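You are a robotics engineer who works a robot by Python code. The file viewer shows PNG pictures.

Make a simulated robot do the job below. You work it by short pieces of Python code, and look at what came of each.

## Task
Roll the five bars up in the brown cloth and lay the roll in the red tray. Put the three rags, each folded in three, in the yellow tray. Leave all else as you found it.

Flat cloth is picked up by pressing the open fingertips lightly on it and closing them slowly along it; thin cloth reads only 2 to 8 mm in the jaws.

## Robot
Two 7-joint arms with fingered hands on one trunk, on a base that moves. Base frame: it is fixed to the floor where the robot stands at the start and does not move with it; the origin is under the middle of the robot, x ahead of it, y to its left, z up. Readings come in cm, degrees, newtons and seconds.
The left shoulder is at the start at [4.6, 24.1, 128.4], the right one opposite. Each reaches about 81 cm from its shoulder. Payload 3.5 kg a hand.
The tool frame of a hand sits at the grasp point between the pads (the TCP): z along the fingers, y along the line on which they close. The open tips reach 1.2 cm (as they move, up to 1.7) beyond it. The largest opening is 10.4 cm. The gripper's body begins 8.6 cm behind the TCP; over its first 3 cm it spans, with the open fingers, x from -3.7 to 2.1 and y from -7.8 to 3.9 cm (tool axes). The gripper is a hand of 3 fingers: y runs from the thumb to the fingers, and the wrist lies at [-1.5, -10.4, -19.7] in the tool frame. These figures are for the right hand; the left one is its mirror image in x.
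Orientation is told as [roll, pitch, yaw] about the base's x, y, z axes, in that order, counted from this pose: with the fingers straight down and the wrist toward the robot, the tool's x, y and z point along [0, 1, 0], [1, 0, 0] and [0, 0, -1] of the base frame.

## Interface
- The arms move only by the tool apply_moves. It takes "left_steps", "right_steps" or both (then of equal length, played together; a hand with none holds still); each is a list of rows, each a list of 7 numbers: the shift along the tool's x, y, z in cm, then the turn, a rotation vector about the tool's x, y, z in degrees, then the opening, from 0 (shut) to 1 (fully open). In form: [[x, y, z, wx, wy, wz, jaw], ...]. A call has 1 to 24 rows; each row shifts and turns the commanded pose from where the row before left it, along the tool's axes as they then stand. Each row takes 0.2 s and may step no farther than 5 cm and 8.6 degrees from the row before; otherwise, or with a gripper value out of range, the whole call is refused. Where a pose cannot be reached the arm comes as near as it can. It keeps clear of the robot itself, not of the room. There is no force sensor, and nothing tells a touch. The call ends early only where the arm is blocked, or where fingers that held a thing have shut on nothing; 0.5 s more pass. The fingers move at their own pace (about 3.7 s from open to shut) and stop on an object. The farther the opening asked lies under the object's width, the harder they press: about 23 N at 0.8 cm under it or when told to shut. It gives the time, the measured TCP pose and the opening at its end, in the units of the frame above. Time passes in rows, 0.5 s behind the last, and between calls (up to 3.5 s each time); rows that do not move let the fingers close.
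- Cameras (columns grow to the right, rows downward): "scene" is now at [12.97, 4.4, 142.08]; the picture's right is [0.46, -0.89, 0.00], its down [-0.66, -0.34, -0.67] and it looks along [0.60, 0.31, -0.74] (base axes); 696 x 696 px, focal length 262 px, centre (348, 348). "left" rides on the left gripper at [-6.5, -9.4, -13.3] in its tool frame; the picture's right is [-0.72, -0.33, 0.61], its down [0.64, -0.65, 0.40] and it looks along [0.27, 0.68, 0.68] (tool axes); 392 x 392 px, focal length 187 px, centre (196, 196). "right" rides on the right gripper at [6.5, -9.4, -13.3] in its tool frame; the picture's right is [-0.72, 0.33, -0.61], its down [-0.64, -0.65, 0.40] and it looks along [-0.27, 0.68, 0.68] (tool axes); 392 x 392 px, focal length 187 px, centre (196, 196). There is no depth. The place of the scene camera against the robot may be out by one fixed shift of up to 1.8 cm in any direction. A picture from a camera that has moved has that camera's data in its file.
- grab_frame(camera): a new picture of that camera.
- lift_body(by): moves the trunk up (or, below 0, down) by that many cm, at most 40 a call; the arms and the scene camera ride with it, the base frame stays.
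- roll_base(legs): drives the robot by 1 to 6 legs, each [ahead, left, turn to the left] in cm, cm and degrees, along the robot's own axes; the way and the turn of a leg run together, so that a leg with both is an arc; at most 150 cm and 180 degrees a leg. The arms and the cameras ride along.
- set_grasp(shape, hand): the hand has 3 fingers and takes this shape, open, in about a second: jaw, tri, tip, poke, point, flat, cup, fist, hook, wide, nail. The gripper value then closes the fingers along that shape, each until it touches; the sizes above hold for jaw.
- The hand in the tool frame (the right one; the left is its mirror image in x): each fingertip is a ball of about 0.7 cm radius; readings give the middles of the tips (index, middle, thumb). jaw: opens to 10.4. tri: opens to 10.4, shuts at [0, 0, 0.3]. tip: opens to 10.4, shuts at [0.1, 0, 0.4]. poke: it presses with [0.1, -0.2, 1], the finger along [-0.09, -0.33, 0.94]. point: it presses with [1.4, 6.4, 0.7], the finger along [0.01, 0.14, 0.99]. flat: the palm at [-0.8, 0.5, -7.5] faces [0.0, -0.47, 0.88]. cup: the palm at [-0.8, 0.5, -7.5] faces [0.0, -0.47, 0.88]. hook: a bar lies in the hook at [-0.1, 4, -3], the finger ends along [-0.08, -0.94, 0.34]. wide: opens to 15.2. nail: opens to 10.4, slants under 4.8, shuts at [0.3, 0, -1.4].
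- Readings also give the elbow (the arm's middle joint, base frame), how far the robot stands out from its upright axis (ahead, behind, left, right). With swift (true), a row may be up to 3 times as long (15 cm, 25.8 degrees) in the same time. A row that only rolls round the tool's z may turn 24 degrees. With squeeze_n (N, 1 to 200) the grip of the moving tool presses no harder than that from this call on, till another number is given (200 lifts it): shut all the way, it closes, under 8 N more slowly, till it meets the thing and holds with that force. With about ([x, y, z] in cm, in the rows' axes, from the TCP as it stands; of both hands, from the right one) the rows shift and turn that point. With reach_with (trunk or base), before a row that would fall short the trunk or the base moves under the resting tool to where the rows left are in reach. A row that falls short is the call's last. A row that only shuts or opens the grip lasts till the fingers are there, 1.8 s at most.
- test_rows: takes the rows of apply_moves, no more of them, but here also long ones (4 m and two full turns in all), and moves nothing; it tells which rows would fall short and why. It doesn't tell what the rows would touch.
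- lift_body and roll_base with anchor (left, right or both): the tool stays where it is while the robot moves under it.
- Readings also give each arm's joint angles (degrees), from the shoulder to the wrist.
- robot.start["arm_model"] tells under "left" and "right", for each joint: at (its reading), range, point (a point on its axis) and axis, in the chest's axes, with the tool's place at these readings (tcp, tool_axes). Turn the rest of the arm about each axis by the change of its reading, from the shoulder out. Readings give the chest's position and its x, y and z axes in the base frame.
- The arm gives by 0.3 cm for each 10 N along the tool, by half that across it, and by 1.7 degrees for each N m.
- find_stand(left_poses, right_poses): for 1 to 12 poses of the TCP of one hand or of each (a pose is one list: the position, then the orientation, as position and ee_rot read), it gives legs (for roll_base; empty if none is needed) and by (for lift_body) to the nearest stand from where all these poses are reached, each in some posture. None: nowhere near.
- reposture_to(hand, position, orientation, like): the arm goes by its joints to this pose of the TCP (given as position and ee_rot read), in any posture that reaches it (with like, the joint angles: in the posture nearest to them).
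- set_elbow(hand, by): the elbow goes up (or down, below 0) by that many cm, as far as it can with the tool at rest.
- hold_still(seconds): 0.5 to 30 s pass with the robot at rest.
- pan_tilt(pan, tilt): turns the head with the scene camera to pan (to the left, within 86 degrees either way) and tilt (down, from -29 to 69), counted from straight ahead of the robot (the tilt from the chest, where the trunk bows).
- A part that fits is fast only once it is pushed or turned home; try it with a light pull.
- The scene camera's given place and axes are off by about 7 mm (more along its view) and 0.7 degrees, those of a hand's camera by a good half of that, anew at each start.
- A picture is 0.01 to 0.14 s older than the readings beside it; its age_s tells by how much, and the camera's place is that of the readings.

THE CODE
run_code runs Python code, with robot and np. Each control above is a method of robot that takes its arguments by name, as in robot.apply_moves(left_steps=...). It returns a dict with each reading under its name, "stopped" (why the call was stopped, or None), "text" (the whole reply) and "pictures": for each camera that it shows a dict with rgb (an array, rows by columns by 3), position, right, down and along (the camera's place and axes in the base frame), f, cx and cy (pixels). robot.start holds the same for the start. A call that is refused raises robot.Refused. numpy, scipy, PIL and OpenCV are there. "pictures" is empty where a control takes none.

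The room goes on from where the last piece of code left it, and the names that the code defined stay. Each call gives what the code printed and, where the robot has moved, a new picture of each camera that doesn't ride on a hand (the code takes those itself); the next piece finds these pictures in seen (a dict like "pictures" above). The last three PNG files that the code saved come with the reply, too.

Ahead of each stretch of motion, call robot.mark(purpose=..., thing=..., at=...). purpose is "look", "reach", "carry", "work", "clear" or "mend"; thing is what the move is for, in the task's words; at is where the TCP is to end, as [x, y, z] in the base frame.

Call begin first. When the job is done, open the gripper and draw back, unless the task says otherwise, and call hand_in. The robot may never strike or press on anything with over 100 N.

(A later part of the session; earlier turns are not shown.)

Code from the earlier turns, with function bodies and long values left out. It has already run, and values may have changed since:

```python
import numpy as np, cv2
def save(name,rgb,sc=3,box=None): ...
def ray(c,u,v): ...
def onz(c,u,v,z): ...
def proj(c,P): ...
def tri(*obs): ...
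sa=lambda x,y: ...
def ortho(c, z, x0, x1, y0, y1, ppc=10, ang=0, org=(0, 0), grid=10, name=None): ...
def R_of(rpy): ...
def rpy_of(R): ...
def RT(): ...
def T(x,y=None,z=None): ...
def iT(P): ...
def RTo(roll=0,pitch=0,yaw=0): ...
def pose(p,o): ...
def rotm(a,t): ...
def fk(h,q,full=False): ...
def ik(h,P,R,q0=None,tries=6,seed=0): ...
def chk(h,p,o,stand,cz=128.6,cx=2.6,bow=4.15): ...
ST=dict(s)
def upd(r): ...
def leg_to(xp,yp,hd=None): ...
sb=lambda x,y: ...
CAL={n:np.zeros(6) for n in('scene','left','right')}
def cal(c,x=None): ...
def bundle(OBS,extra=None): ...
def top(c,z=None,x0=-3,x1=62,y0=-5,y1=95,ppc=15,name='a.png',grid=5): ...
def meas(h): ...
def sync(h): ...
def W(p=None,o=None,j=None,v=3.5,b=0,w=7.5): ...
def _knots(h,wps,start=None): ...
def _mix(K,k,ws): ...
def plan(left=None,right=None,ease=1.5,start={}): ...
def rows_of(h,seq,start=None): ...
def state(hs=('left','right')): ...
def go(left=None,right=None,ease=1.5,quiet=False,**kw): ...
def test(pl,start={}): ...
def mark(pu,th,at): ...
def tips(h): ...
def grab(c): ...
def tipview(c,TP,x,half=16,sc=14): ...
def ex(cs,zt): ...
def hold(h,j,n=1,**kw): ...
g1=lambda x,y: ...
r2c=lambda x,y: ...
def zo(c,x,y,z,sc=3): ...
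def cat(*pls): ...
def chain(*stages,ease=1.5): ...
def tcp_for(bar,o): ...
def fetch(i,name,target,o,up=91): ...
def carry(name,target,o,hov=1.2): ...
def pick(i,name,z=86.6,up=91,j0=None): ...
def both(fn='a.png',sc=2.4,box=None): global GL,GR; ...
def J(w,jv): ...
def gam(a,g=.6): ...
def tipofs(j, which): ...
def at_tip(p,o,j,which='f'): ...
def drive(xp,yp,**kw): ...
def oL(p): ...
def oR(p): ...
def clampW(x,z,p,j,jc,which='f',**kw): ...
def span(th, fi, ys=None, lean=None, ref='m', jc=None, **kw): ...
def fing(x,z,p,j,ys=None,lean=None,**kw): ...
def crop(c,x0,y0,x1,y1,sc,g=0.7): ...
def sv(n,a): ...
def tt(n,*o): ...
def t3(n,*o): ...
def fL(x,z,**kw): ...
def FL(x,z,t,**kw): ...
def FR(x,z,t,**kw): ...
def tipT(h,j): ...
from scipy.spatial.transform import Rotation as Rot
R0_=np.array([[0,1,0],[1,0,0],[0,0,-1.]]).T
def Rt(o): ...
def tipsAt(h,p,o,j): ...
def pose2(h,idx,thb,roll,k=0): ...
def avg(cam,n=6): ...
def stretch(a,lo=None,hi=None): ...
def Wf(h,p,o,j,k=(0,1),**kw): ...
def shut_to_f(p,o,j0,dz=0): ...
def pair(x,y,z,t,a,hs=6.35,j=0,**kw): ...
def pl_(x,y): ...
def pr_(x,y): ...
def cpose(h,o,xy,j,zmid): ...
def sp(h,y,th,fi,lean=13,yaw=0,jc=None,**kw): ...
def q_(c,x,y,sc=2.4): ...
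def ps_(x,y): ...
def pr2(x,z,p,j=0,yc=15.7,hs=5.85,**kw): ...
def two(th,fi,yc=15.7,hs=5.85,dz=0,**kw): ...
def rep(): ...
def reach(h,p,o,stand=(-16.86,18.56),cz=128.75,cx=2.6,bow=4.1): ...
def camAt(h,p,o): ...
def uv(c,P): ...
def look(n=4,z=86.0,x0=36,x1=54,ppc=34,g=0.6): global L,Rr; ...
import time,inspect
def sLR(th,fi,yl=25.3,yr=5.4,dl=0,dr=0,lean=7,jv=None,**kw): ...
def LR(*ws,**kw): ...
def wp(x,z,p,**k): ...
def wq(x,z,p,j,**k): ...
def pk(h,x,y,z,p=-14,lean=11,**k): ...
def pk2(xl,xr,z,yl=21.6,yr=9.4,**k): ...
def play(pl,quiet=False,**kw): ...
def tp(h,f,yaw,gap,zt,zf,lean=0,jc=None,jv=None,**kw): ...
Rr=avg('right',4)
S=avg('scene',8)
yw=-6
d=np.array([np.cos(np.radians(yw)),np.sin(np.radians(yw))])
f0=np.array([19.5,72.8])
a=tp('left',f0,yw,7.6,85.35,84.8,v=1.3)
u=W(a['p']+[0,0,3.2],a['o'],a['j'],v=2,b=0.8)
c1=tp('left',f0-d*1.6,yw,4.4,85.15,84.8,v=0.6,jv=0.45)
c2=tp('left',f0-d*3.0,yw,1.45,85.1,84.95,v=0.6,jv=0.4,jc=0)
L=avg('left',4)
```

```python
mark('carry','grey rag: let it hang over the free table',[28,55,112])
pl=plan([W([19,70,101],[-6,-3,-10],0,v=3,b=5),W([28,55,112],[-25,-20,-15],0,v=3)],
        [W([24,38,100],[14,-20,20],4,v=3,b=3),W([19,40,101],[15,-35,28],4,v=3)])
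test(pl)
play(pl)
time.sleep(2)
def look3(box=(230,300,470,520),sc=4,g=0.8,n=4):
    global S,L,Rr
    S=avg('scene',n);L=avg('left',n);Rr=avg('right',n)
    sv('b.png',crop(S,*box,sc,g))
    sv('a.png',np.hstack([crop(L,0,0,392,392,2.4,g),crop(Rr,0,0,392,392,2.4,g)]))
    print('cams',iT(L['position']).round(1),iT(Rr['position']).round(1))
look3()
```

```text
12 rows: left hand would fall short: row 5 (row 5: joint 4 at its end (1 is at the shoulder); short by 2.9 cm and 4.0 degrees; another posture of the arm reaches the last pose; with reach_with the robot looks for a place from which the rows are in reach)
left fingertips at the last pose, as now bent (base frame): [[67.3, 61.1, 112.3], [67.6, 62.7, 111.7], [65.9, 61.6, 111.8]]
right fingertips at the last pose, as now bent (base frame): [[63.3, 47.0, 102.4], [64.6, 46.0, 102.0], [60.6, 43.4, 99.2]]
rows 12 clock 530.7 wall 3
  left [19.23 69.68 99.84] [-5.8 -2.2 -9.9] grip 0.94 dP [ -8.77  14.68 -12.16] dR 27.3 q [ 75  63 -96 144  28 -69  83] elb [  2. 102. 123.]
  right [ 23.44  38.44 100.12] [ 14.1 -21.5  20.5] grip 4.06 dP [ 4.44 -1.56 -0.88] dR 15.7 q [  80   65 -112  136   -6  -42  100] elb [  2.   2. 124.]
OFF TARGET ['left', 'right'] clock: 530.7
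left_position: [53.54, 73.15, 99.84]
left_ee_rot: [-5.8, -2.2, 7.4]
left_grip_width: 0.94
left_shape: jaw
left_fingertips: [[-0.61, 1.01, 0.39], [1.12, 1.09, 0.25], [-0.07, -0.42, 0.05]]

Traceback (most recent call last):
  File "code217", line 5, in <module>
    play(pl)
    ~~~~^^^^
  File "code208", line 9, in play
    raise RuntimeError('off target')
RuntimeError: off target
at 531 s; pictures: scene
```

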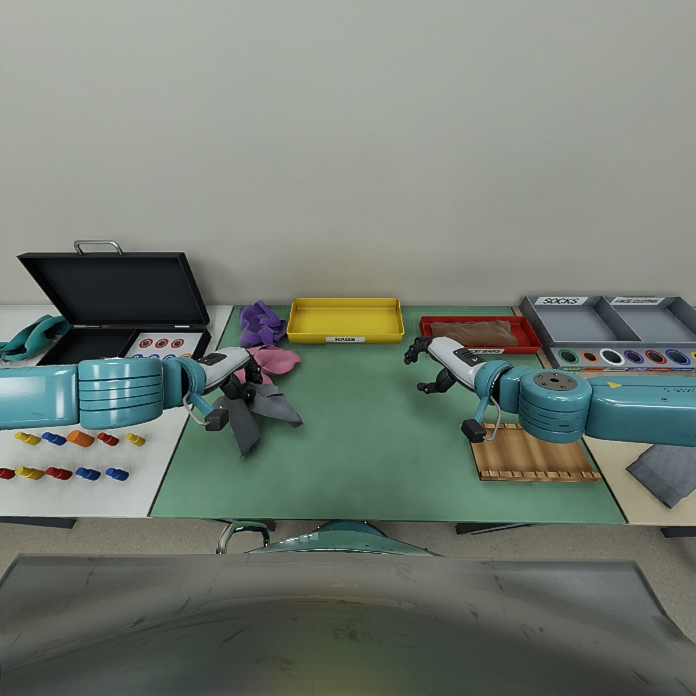

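```python
am=robot.start['arm_model']
print({h:[j['range'] for j in am[h]['joints']] if 'joints' in am[h] else am[h].keys() for h in am if h in('left','right')})
print(iT(ST['chest position']).round(1),np.round(ST['chest axes'],2))
def ok(pl,start={}):
    N=len(next(iter(pl.values())));k=int(np.ceil(N/24));idx=sorted(set(list(range(k-1,N,k))+[N-1]))[-24:]
    t=robot.test_rows(**{h+'_steps':rows_of(h,[sq[i] for i in idx],start.get(h)) for h,sq in pl.items()})['text']
    if 'every row is in reach' in t: return True
    print(N,k,t.split('\n')[0][:400]);return False
def run(pl,**kw):
    if not ok(pl): raise RuntimeError('not in reach')
    return play(pl,**kw)
STAND=(-17.1,51.9)
def rc(h,p,o):
    e,q=reach(h,p,o,stand=STAND);return round(float(e),2),np.round(q).astype(int).tolist()
for p,o in (([32,55,112],[-25,-20,-15]),([32,55,112],[-10,-20,-15]),([32,55,115],[-40,-10,0]),([36,55,115],[-10,-35,0]),([30,55,115],[-45,-10,-20])): print('L',p,o,rc('left',p,o))
for p,o in (([30,50,90],[60,0,0]),([30,50,90],[80,0,0]),([30,50,90],[70,-20,0]),([30,50,95],[70,0,-30]),([30,50,95],[70,0,30]),([30,50,100],[90,0,0]),([24,42,101],[15,-35,28])): print('R',p,o,rc('right',p,o))
```

```text
{'left': dict_keys(['at', 'range', 'point', 'axis', 'slides', 'tcp', 'tool_axes']), 'right': dict_keys(['at', 'range', 'point', 'axis', 'slides', 'tcp', 'tool_axes'])}
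[-14.4  52.3 128.8] [[ 0.95  0.3  -0.07]
 [-0.3   0.95  0.  ]
 [ 0.07  0.02  1.  ]]
L [32, 55, 112] [-25, -20, -15] (0.0, [63, 40, -62, 123, 35, -58, 69])
L [32, 55, 112] [-10, -20, -15] (0.0, [77, 35, -76, 124, 30, -73, 76])
L [32, 55, 115] [-40, -10, 0] (0.0, [65, 40, -59, 123, 39, -63, 88])
L [36, 55, 115] [-10, -35, 0] (0.0, [52, 18, -54, 122, -5, -87, 61])
L [30, 55, 115] [-45, -10, -20] (0.0, [62, 44, -55, 115, 71, -46, 53])
R [30, 50, 90] [60, 0, 0] (0.0, [25, 31, -52, 93, 50, -17, 56])
R [30, 50, 90] [80, 0, 0] (0.0, [38, 34, -78, 78, 40, 20, 90])
R [30, 50, 90] [70, -20, 0] (0.0, [27, 31, -63, 79, 26, 20, 73])
R [30, 50, 95] [70, 0, -30] (0.0, [0, 10, -30, 108, -17, -28, 102])
R [30, 50, 95] [70, 0, 30] (0.0, [36, 21, -39, 67, 110, -57, -9])
R [30, 50, 100] [90, 0, 0] (0.0, [39, 40, -74, 93, 50, 18, 87])
R [24, 42, 101] [15, -35, 28] (0.0, [18, 55, -47, 132, 4, -27, 57])
at 531 s; pictures: none, as the robot has not moved
```

```python
print(np.round(am['right']['range']).tolist())
pl=plan([W([25,65,104],[-12,-8,-12],0,v=3,b=4),W([31,55,112],[-25,-20,-15],0,v=3)],
        [W([23.5,39,100.5],[14,-26,24],4,v=3,b=1),W([23,40,101],[15,-35,28],4,v=3)])
run(pl)
time.sleep(2)
def look3(box=(230,280,470,500),sc=4.5,g=0.8,n=4):
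    global S,L,Rr
    S=avg('scene',n);L=avg('left',n);Rr=avg('right',n)
    sv('b.png',crop(S,*box,sc,g))
    sv('a.png',np.hstack([crop(L,0,0,392,392,2.4,g),crop(Rr,0,0,392,392,2.4,g)]))
    print('cams',iT(L['position']).round(1),iT(Rr['position']).round(1))
look3()
```

```text
[[-66.0, 170.0], [-23.0, 147.0], [-147.0, 147.0], [2.0, 144.0], [-164.0, 164.0], [-115.0, 115.0], [-172.0, 172.0]]
rows 10 clock 534.3 wall 6
  left [ 31.06  55.04 112.04] [-25.3 -20.1 -14.8] grip 0.94 dP [0.06 0.04 0.04] dR 0.3 q [ 81  44 -84 124  31 -51  86] elb [ 10.  95. 124.]
  right [ 23.01  39.99 100.94] [ 14.9 -34.9  28.1] grip 4.06 dP [ 0.01 -0.01 -0.06] dR 0.1 q [  65   68 -104  133  -38  -31  114] elb [ -0.   1. 121.]
cams [ 17.4  58.4 122.6] [  7.6  35.1 107.5]
at 536 s; pictures: scene, b.png, a.png
```

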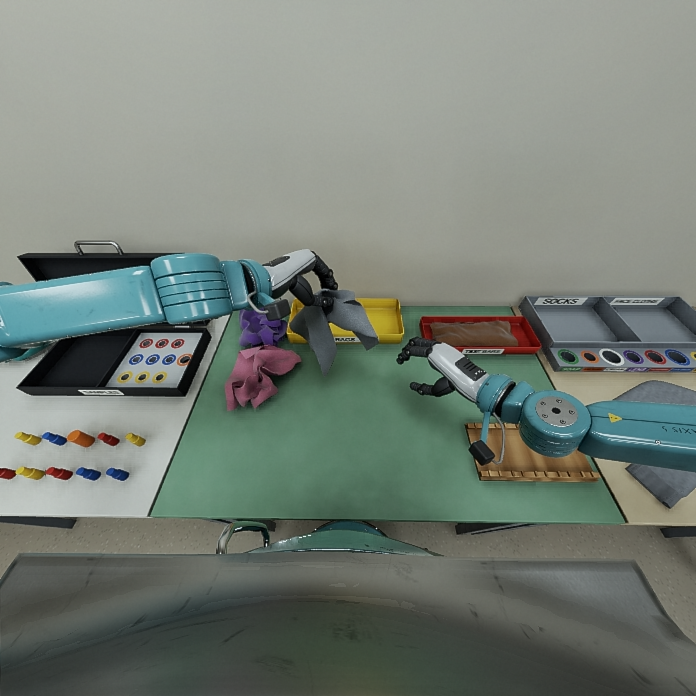

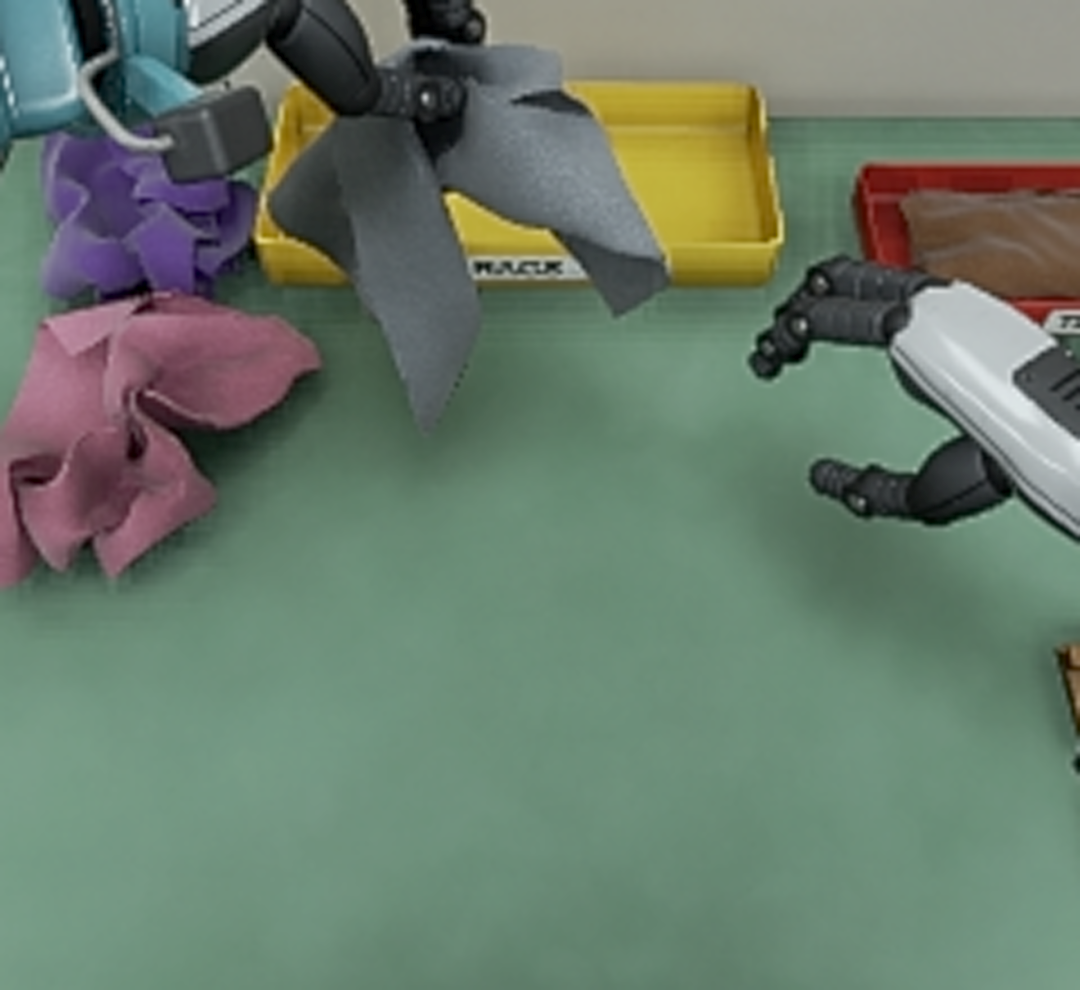

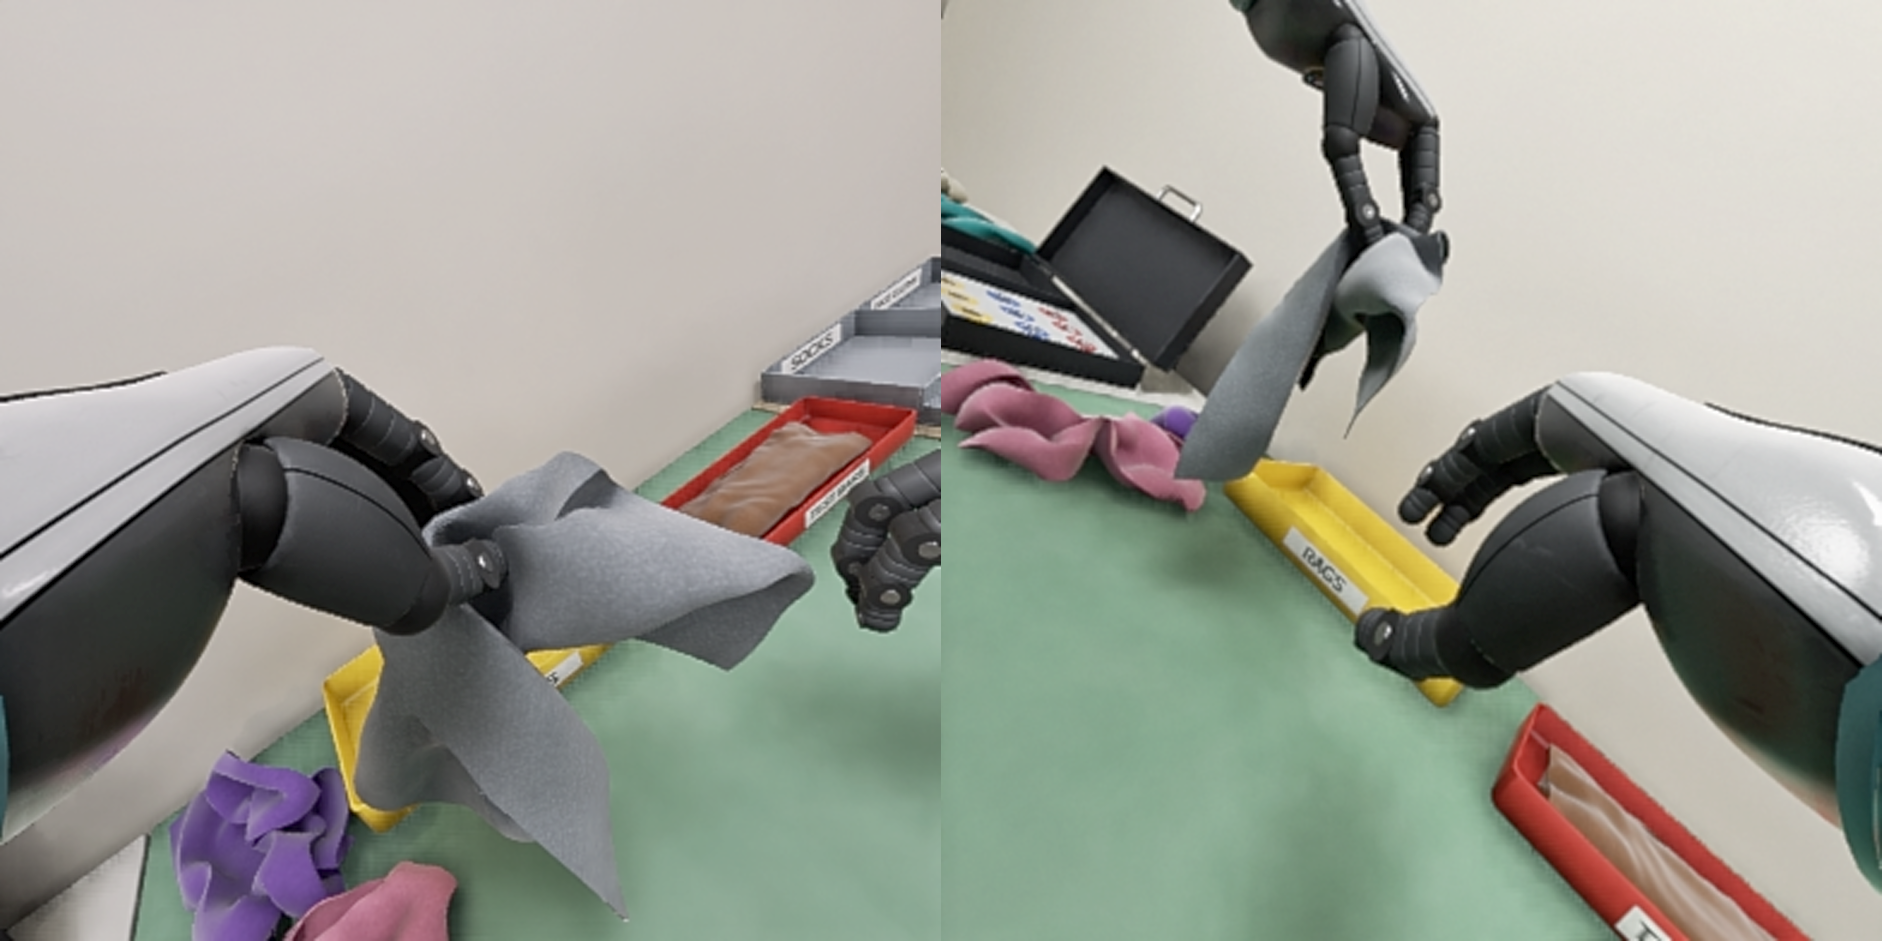

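```python
import time, inspect
look3((230,280,470,500),4.5)
rep()
```

```text
cams [ 17.4  58.4 122.6] [  7.6  35.1 107.5]
left tips [[31.83, 54.17, 112.36], [32.52, 55.59, 111.75], [30.64, 54.92, 111.9]] defl [[0.03, 0.32, -0.08], [0.02, 0.39, -0.13], [-0.2, 0.35, -0.24]]
right tips [[24.78, 41.68, 102.3], [25.64, 40.39, 101.95], [21.15, 39.08, 99.05]] defl [[-0.02, 0.01, 0.01], [0.09, -0.06, -0.02], [-0.02, -0.03, 0.03]]
at 536 s; pictures: b.png, a.png
```

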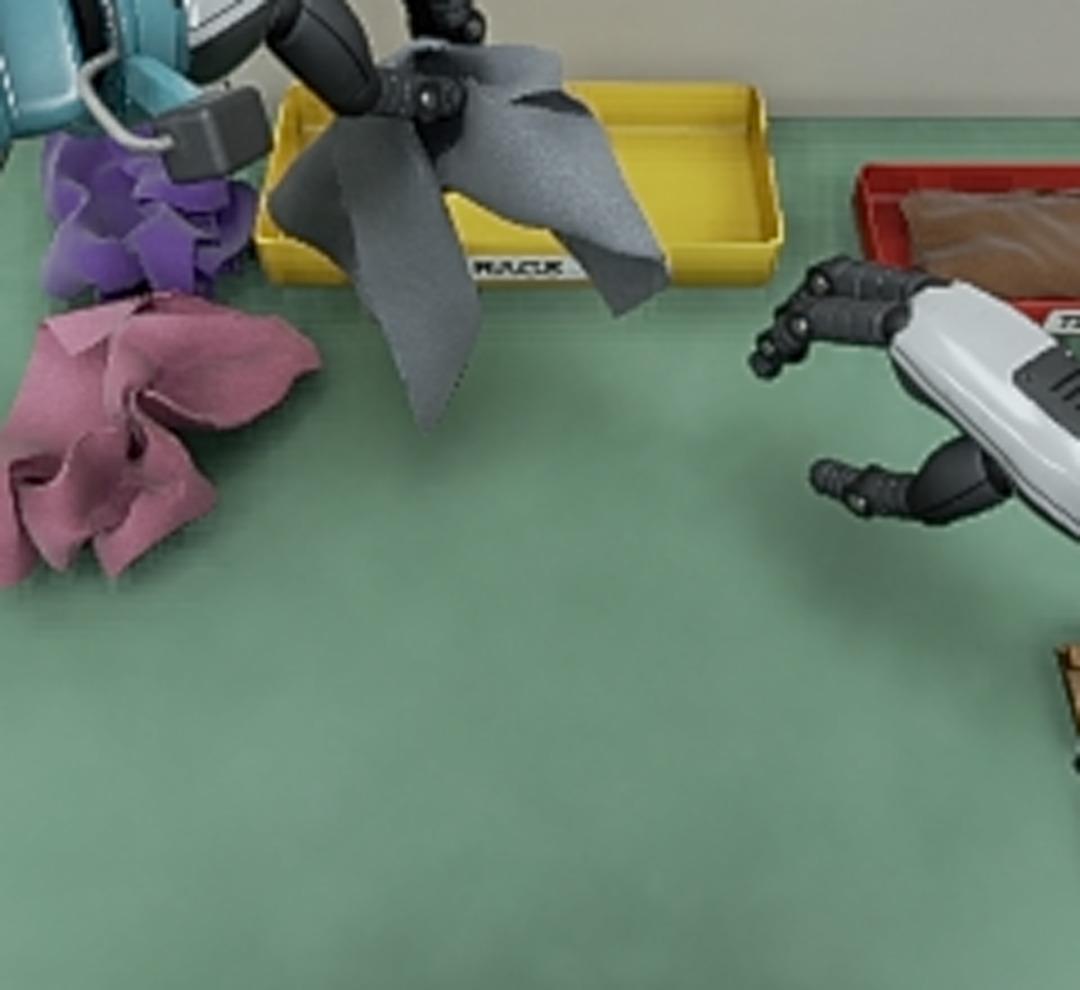

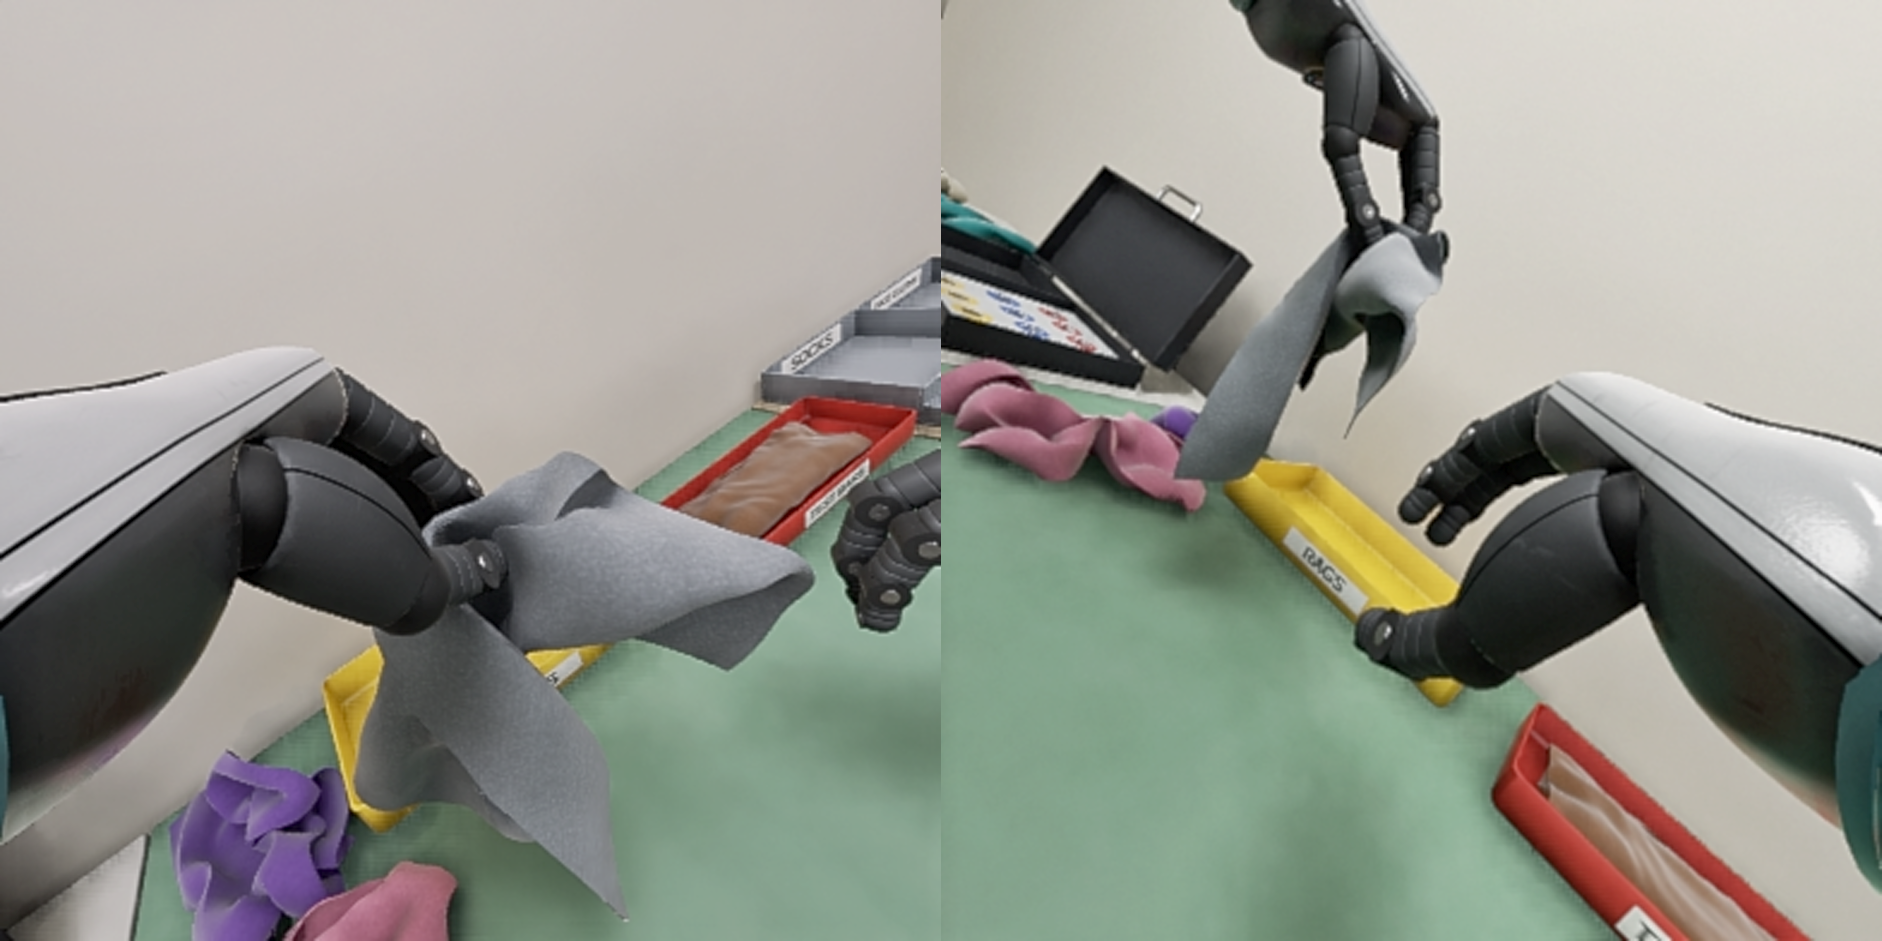

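```python
def s_(x,y,box=(230,280),sc=4.5): return (S,box[0]+(x+.5)/sc-.5,box[1]+(y+.5)/sc-.5)
def l_(x,y): return q_(L,x,y)
def r_(x,y): return q_(Rr,x-941,y)
t3('rightlobe corner',s_(617,315),l_(728,670),r_(1345,437))
t3('near corner',s_(428,432),l_(626,919),r_(1176,478))
t3('near edge kink',s_(480,320),l_(609,770),r_(1247,475))
t3('right lobe bend',s_(667,275),l_(812,575))
sv('a.png',np.hstack([crop(Rr,80,80,240,240,6,.8),crop(L,130,170,360,392,4.324,.8)[:960]]) if False else crop(Rr,80,80,240,240,6,.8))
sv('b.png',crop(L,130,170,360,392,4.5,.8))
```

```text
rightlobe corner [ 27.05  48.14 102.27] [0.7, 0.35, 0.43]
near corner [26.57 57.1  93.37] [0.33, 0.27, 0.36]
near edge kink [30.33 54.38 95.98] [0.97, 0.78, 0.78]
right lobe bend [ 23.46  47.46 109.65] [0.45, 0.45]
at 536 s; pictures: a.png, b.png
```

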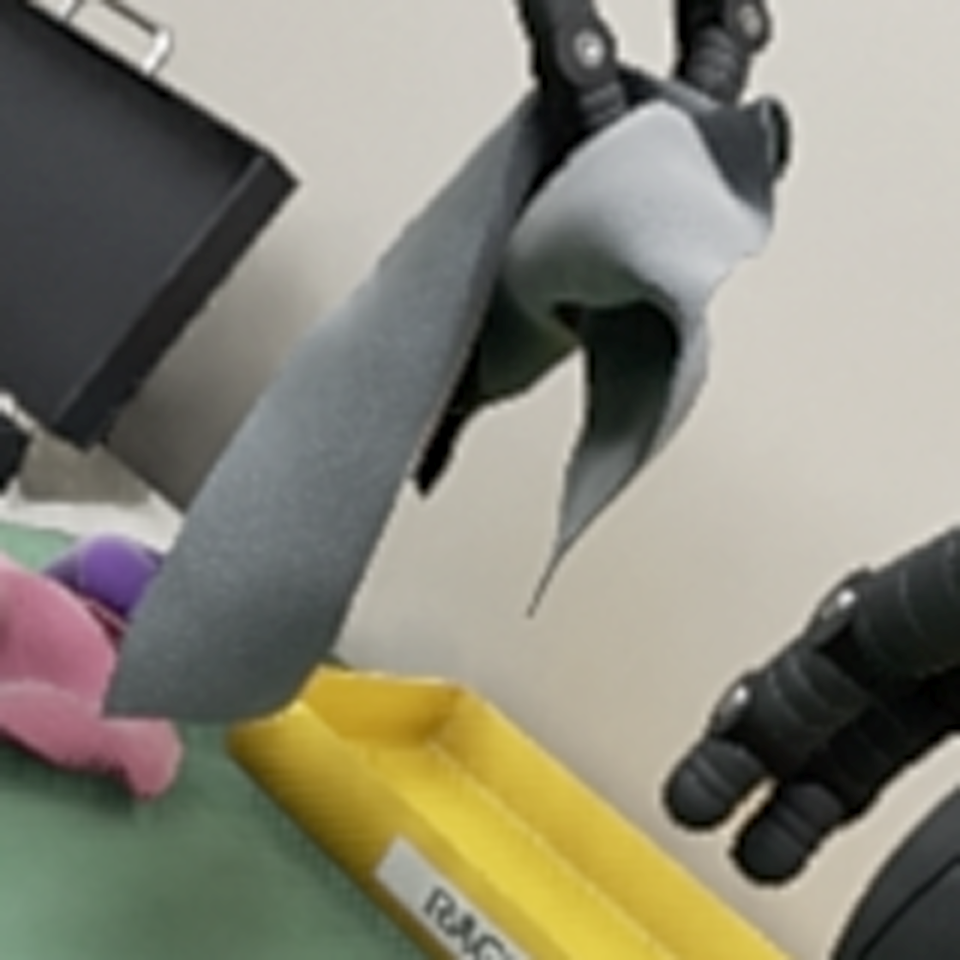

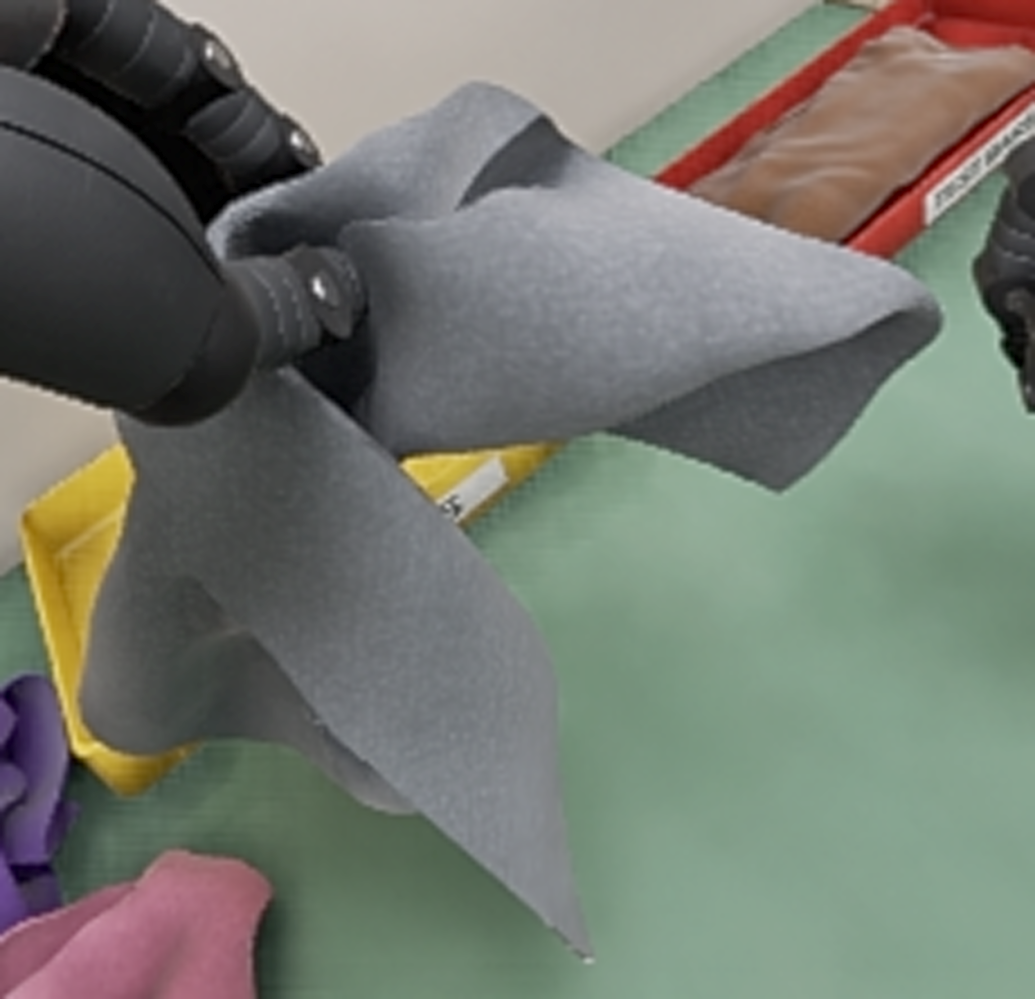

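```python
def px(c,x,y,x0=0,y0=0,sc=1): return (c,x0+(x+.5)/sc-.5,y0+(y+.5)/sc-.5)
def edge3(A,B,n=30):
    out=[]
    for a in A:
        best=None
        for b0,b1 in zip(B[:-1],B[1:]):
            for t in np.linspace(0,1,n):
                b=(b0[0],b0[1]*(1-t)+b1[1]*t,b0[2]*(1-t)+b1[2]*t)
                P,e=tri((cal(a[0]),)+a[1:],(cal(b[0]),)+b[1:])
                if best is None or e[0]<best[1]: best=(iT(P),e[0])
        out.append(best[0]);print(best[0].round(1),best[1])
    return np.array(out)
def t3c(n,*o):
    P,e=tri(*[(cal(c),u,v) for c,u,v in o]);print(n,iT(P).round(2),e);return iT(P)
print(CAL)
C1=t3c('rightlobe corner',s_(617,315),l_(728,670),r_(1345,437))
C2=t3c('near corner',s_(428,432),l_(626,919),r_(1176,478))
lb=lambda x,y:px(L,x,y,130,170,4.5); ra=lambda x,y:px(Rr,x,y,80,80,6)
print('edge1');E1=edge3([lb(780,490),lb(830,450),lb(875,395),lb(938,325)],[ra(530,615),ra(565,550),ra(640,475),ra(690,400),ra(690,330),ra(640,295)])
print('edge2');E2=edge3([lb(780,490),lb(720,468),lb(660,445),lb(610,430)],[ra(530,615),ra(560,545),ra(580,450),ra(585,350)])
```

```text
{'scene': array([ 1.4921101 , -0.50917102, -1.57841143,  0.01331094, -0.91867164,
       -0.10709448]), 'left': array([ 0.15156729,  0.00942142,  0.74733471, -0.5307699 , -0.02179086,
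        0.38196598]), 'right': array([-0.36473066, -0.20734246,  0.18985391, -0.04395868,  0.07957419,
       -0.22546062])}
rightlobe corner [ 27.2   48.05 102.38] [0.15, 0.08, 0.12]
near corner [26.63 56.99 93.57] [0.14, 0.11, 0.05]
edge1
[ 27.1  48.1 102.6] 0.0
[ 26.2  47.5 104.3] 0.01
[ 25.7  46.7 105.8] 0.01
[ 24.8  46.3 108.1] 0.0
edge2
[ 27.1  48.1 102.6] 0.01
[ 28.   48.8 103.2] 0.01
[ 28.8  49.6 104. ] 0.0
[ 29.5  50.4 104.6] 0.0
at 536 s; pictures: none, as the robot has not moved
```

```python
def un(v): v=np.array(v,float);return v/np.linalg.norm(v)
def oz(z,y):
    z=un(z);y=un(np.array(y)-np.dot(y,z)*z);R=np.array([np.cross(y,z),y,z]).T
    return Rot.from_matrix(R@R0_.T).as_euler('xyz',degrees=True).round(1)
def hs(h,phi,th):
    "jaw axis level; fingers heading phi, raised th"
    p,t=np.radians([phi,th]);s=1 if h=='right' else -1
    return oz([np.cos(p)*np.cos(t),np.sin(p)*np.cos(t),np.sin(t)],[s*np.sin(p),-s*np.cos(p),0])
e1=un(E1[2]-E1[0]);e2=un(E2[3]-E2[0]);G=C1+1.9*(e1+e2);print(G.round(2),un(np.cross(e1,e2)))
for th in(0,15,25,35,45):
    o=hs('right',44,th);print(th,o,rc('right',G,o),rc('right',G-6*Rt(o)[:,2],o))
print('bright lower edge');edge3([lb(860,322),lb(720,380),lb(610,430),lb(500,445),lb(400,455)],[ra(640,295),ra(555,305),ra(575,335),ra(520,300),ra(505,250)])
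print(ST.keys()); print(ST.get('right_joints'),ST.get('left_joints'))
```

```text
[ 27.69  48.48 104.97] [-0.6868294   0.72677197  0.00823912]
0 [ 90.   0. -46.] (0.0, [-12, -2, -29, 119, -61, -23, 139]) (0.0, [-26, -4, -20, 128, -45, -12, 121])
15 [105.  -0. -46.] (0.0, [9, 20, -56, 107, 92, 52, 15]) (0.01, [-22, -2, -21, 113, 31, 18, 57])
25 [115.   0. -46.] (0.01, [-9, -4, -27, 98, 35, 30, 58]) (0.01, [-15, 2, -26, 101, 32, 35, 65])
35 [125.   0. -46.] (0.01, [-2, -2, -33, 88, 36, 45, 66]) (0.01, [-9, 1, -29, 87, 28, 50, 76])
45 [135.   0. -46.] (0.0, [7, 1, -43, 76, 44, 63, 70]) (0.0, [1, 0, -36, 72, 33, 67, 81])
bright lower edge
[ 25.  48. 109.] 0.26
[ 26.4  49.9 108.4] 0.01
[ 27.6  51.7 107.6] 0.0
[ 28.8  53.5 107.6] 0.01
[ 29.7  55.2 108.1] 0.0
dict_keys(['stopped', 'text', 'clock', 'left_position', 'left_ee_rot', 'left_grip_width', 'left_shape', 'left_fingertips', 'left_joint angles', 'left_elbow', 'right_position', 'right_ee_rot', 'right_grip_width', 'right_shape', 'right_fingertips', 'right_joint angles', 'right_elbow', 'trunk travel left (down, up)', 'robot x, y, heading', 'stands out', 'chest position', 'chest axes', 'head pan, tilt', 'pictures', 'arm_model', "right joints allow a turn about the tool's z of", 'stopped in row 8 (right hand)', "left joints allow a turn about the tool's z of", 'stopped in leg 2', 'stopped in row 6 (right hand)', 'stopped in row 18 (right hand)', 'stopped in row 21 (right hand)', 'stopped in row 4 (right hand)', 'left hand out of reach, approached as far as the arm can', 'stopped in row 5 (left hand)', 'stopped in row 6 (left hand)'])
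None None
at 536 s; pictures: none, as the robot has not moved
```

```python
print(ST['right_joint angles'],ST['left_joint angles'])
o=hs('right',44,25);z=Rt(o)[:,2]
pl=plan(right=[W(G-6.5*z,o,3.8,b=2.5,w=8),W(G,o,3.8,v=2.5)])
mark('reach','grey rag corner',G)
run(pl)
print(ST['right_joint angles'])
look3((230,280,470,500),4.5)
```

```text
[65.3, 68.0, -103.5, 133.0, -37.9, -31.3, 114.1] [80.6, 44.1, -83.5, 124.5, 31.0, -50.8, 86.3]
rows 17 clock 543.0 wall 14
  right [ 27.68  48.45 105.  ] [ 1.151e+02 -1.000e-01 -4.610e+01] grip 4.02 dP [-0.01 -0.03  0.03] dR 0.2 q [  3  12 -46  98  68  47  38] elb [-11.  24.  99.]
[2.7, 12.2, -46.5, 98.3, 68.3, 47.4, 37.5]
cams [ 17.4  58.4 122.6] [ 10.6  45.1 105.3]
at 543 s; pictures: scene, b.png, a.png
```

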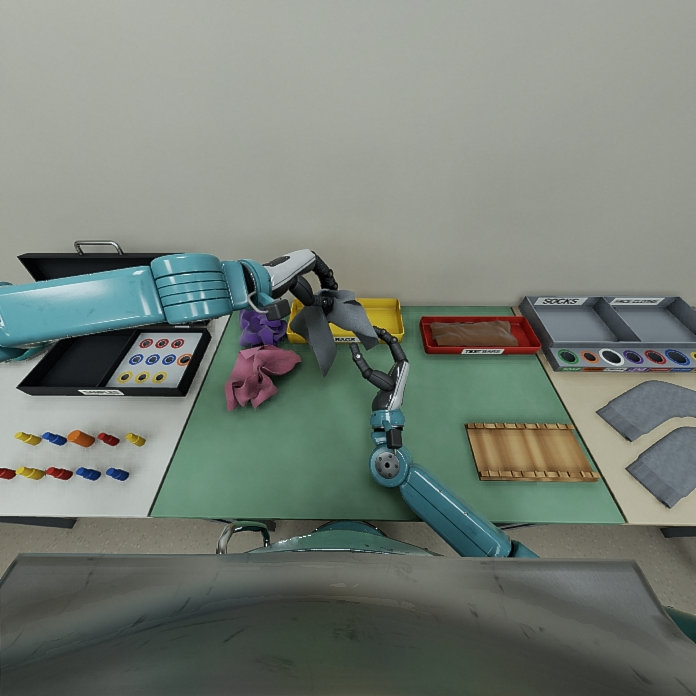

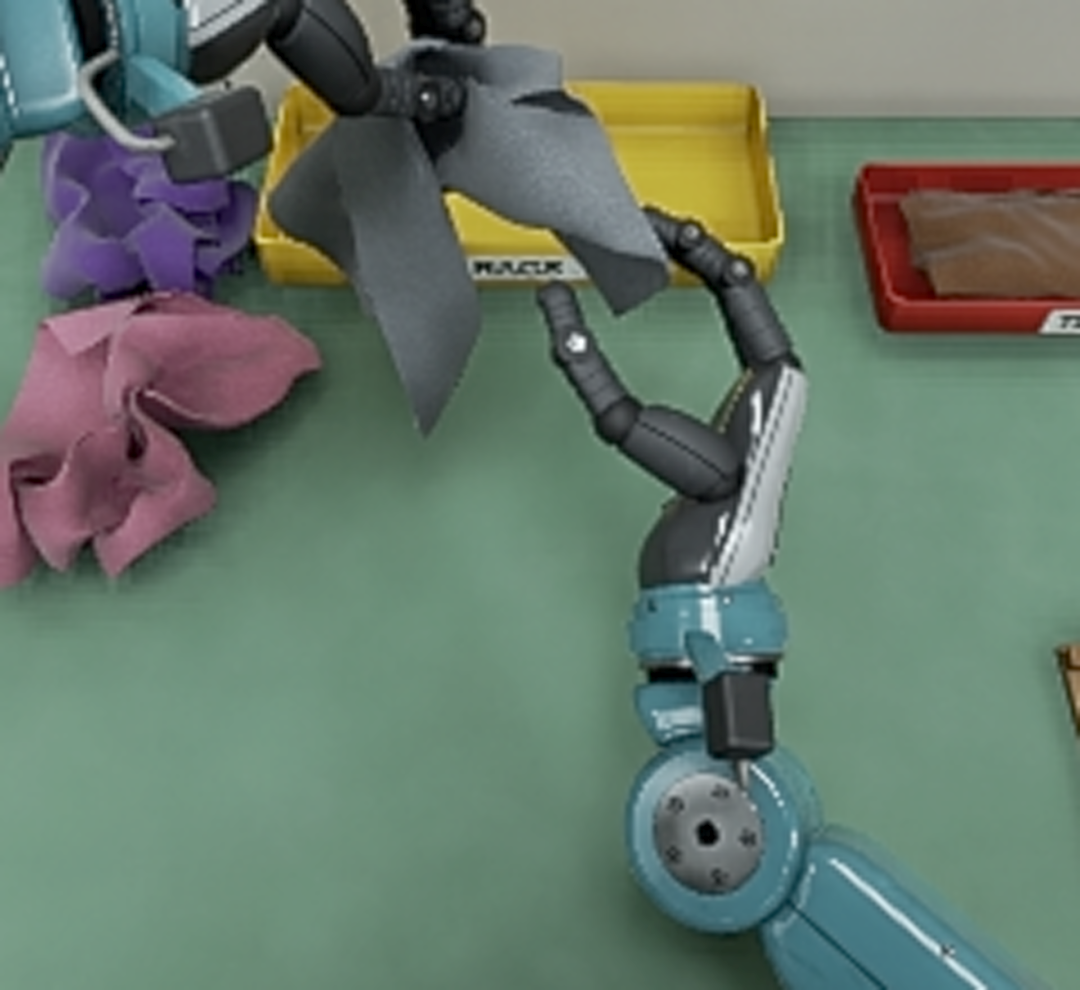

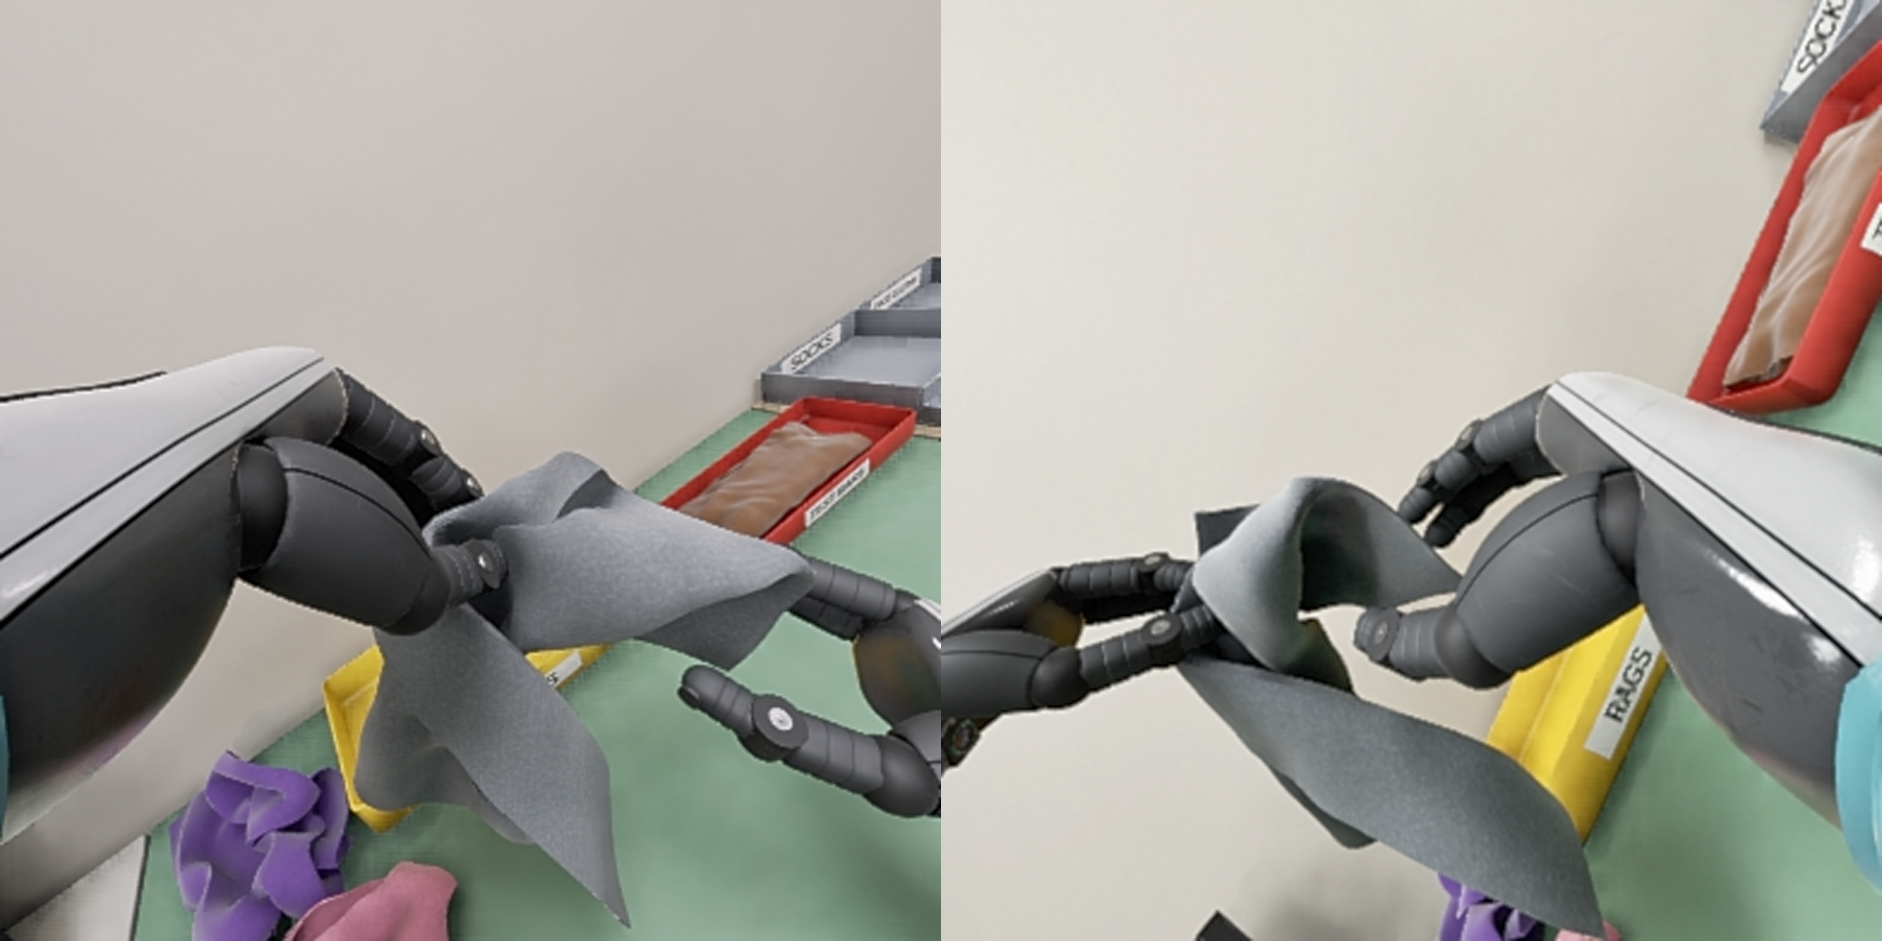

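```python
mark('reach','grey rag corner',G)
hold('right',0,1,squeeze_n=7)
rep()
look3((230,280,470,500),4.5)
```

```text
rows 1 clock 545.8 wall 6
  right [ 27.67  48.42 104.97] [115.1   0.  -46. ] grip 0.0 dP [-0.01 -0.05 -0.  ] dR 0.1 q [  3  12 -46  98  68  47  38] elb [-11.  24.  99.]
left tips [[31.81, 54.16, 112.36], [32.49, 55.58, 111.75], [30.62, 54.91, 111.89]] defl [[0.03, 0.32, -0.08], [0.02, 0.39, -0.13], [-0.2, 0.35, -0.24]]
right tips [[27.97, 48.28, 105.68], [28.35, 48.97, 104.12], [27.4, 49.3, 105.11]] defl [[-0.01, -0.39, 0.03], [-0.04, -0.62, 0.05], [-0.05, -0.07, 0.09]]
cams [ 17.4  58.4 122.6] [ 10.5  45.1 105.3]
at 546 s; pictures: scene, b.png, a.png
```

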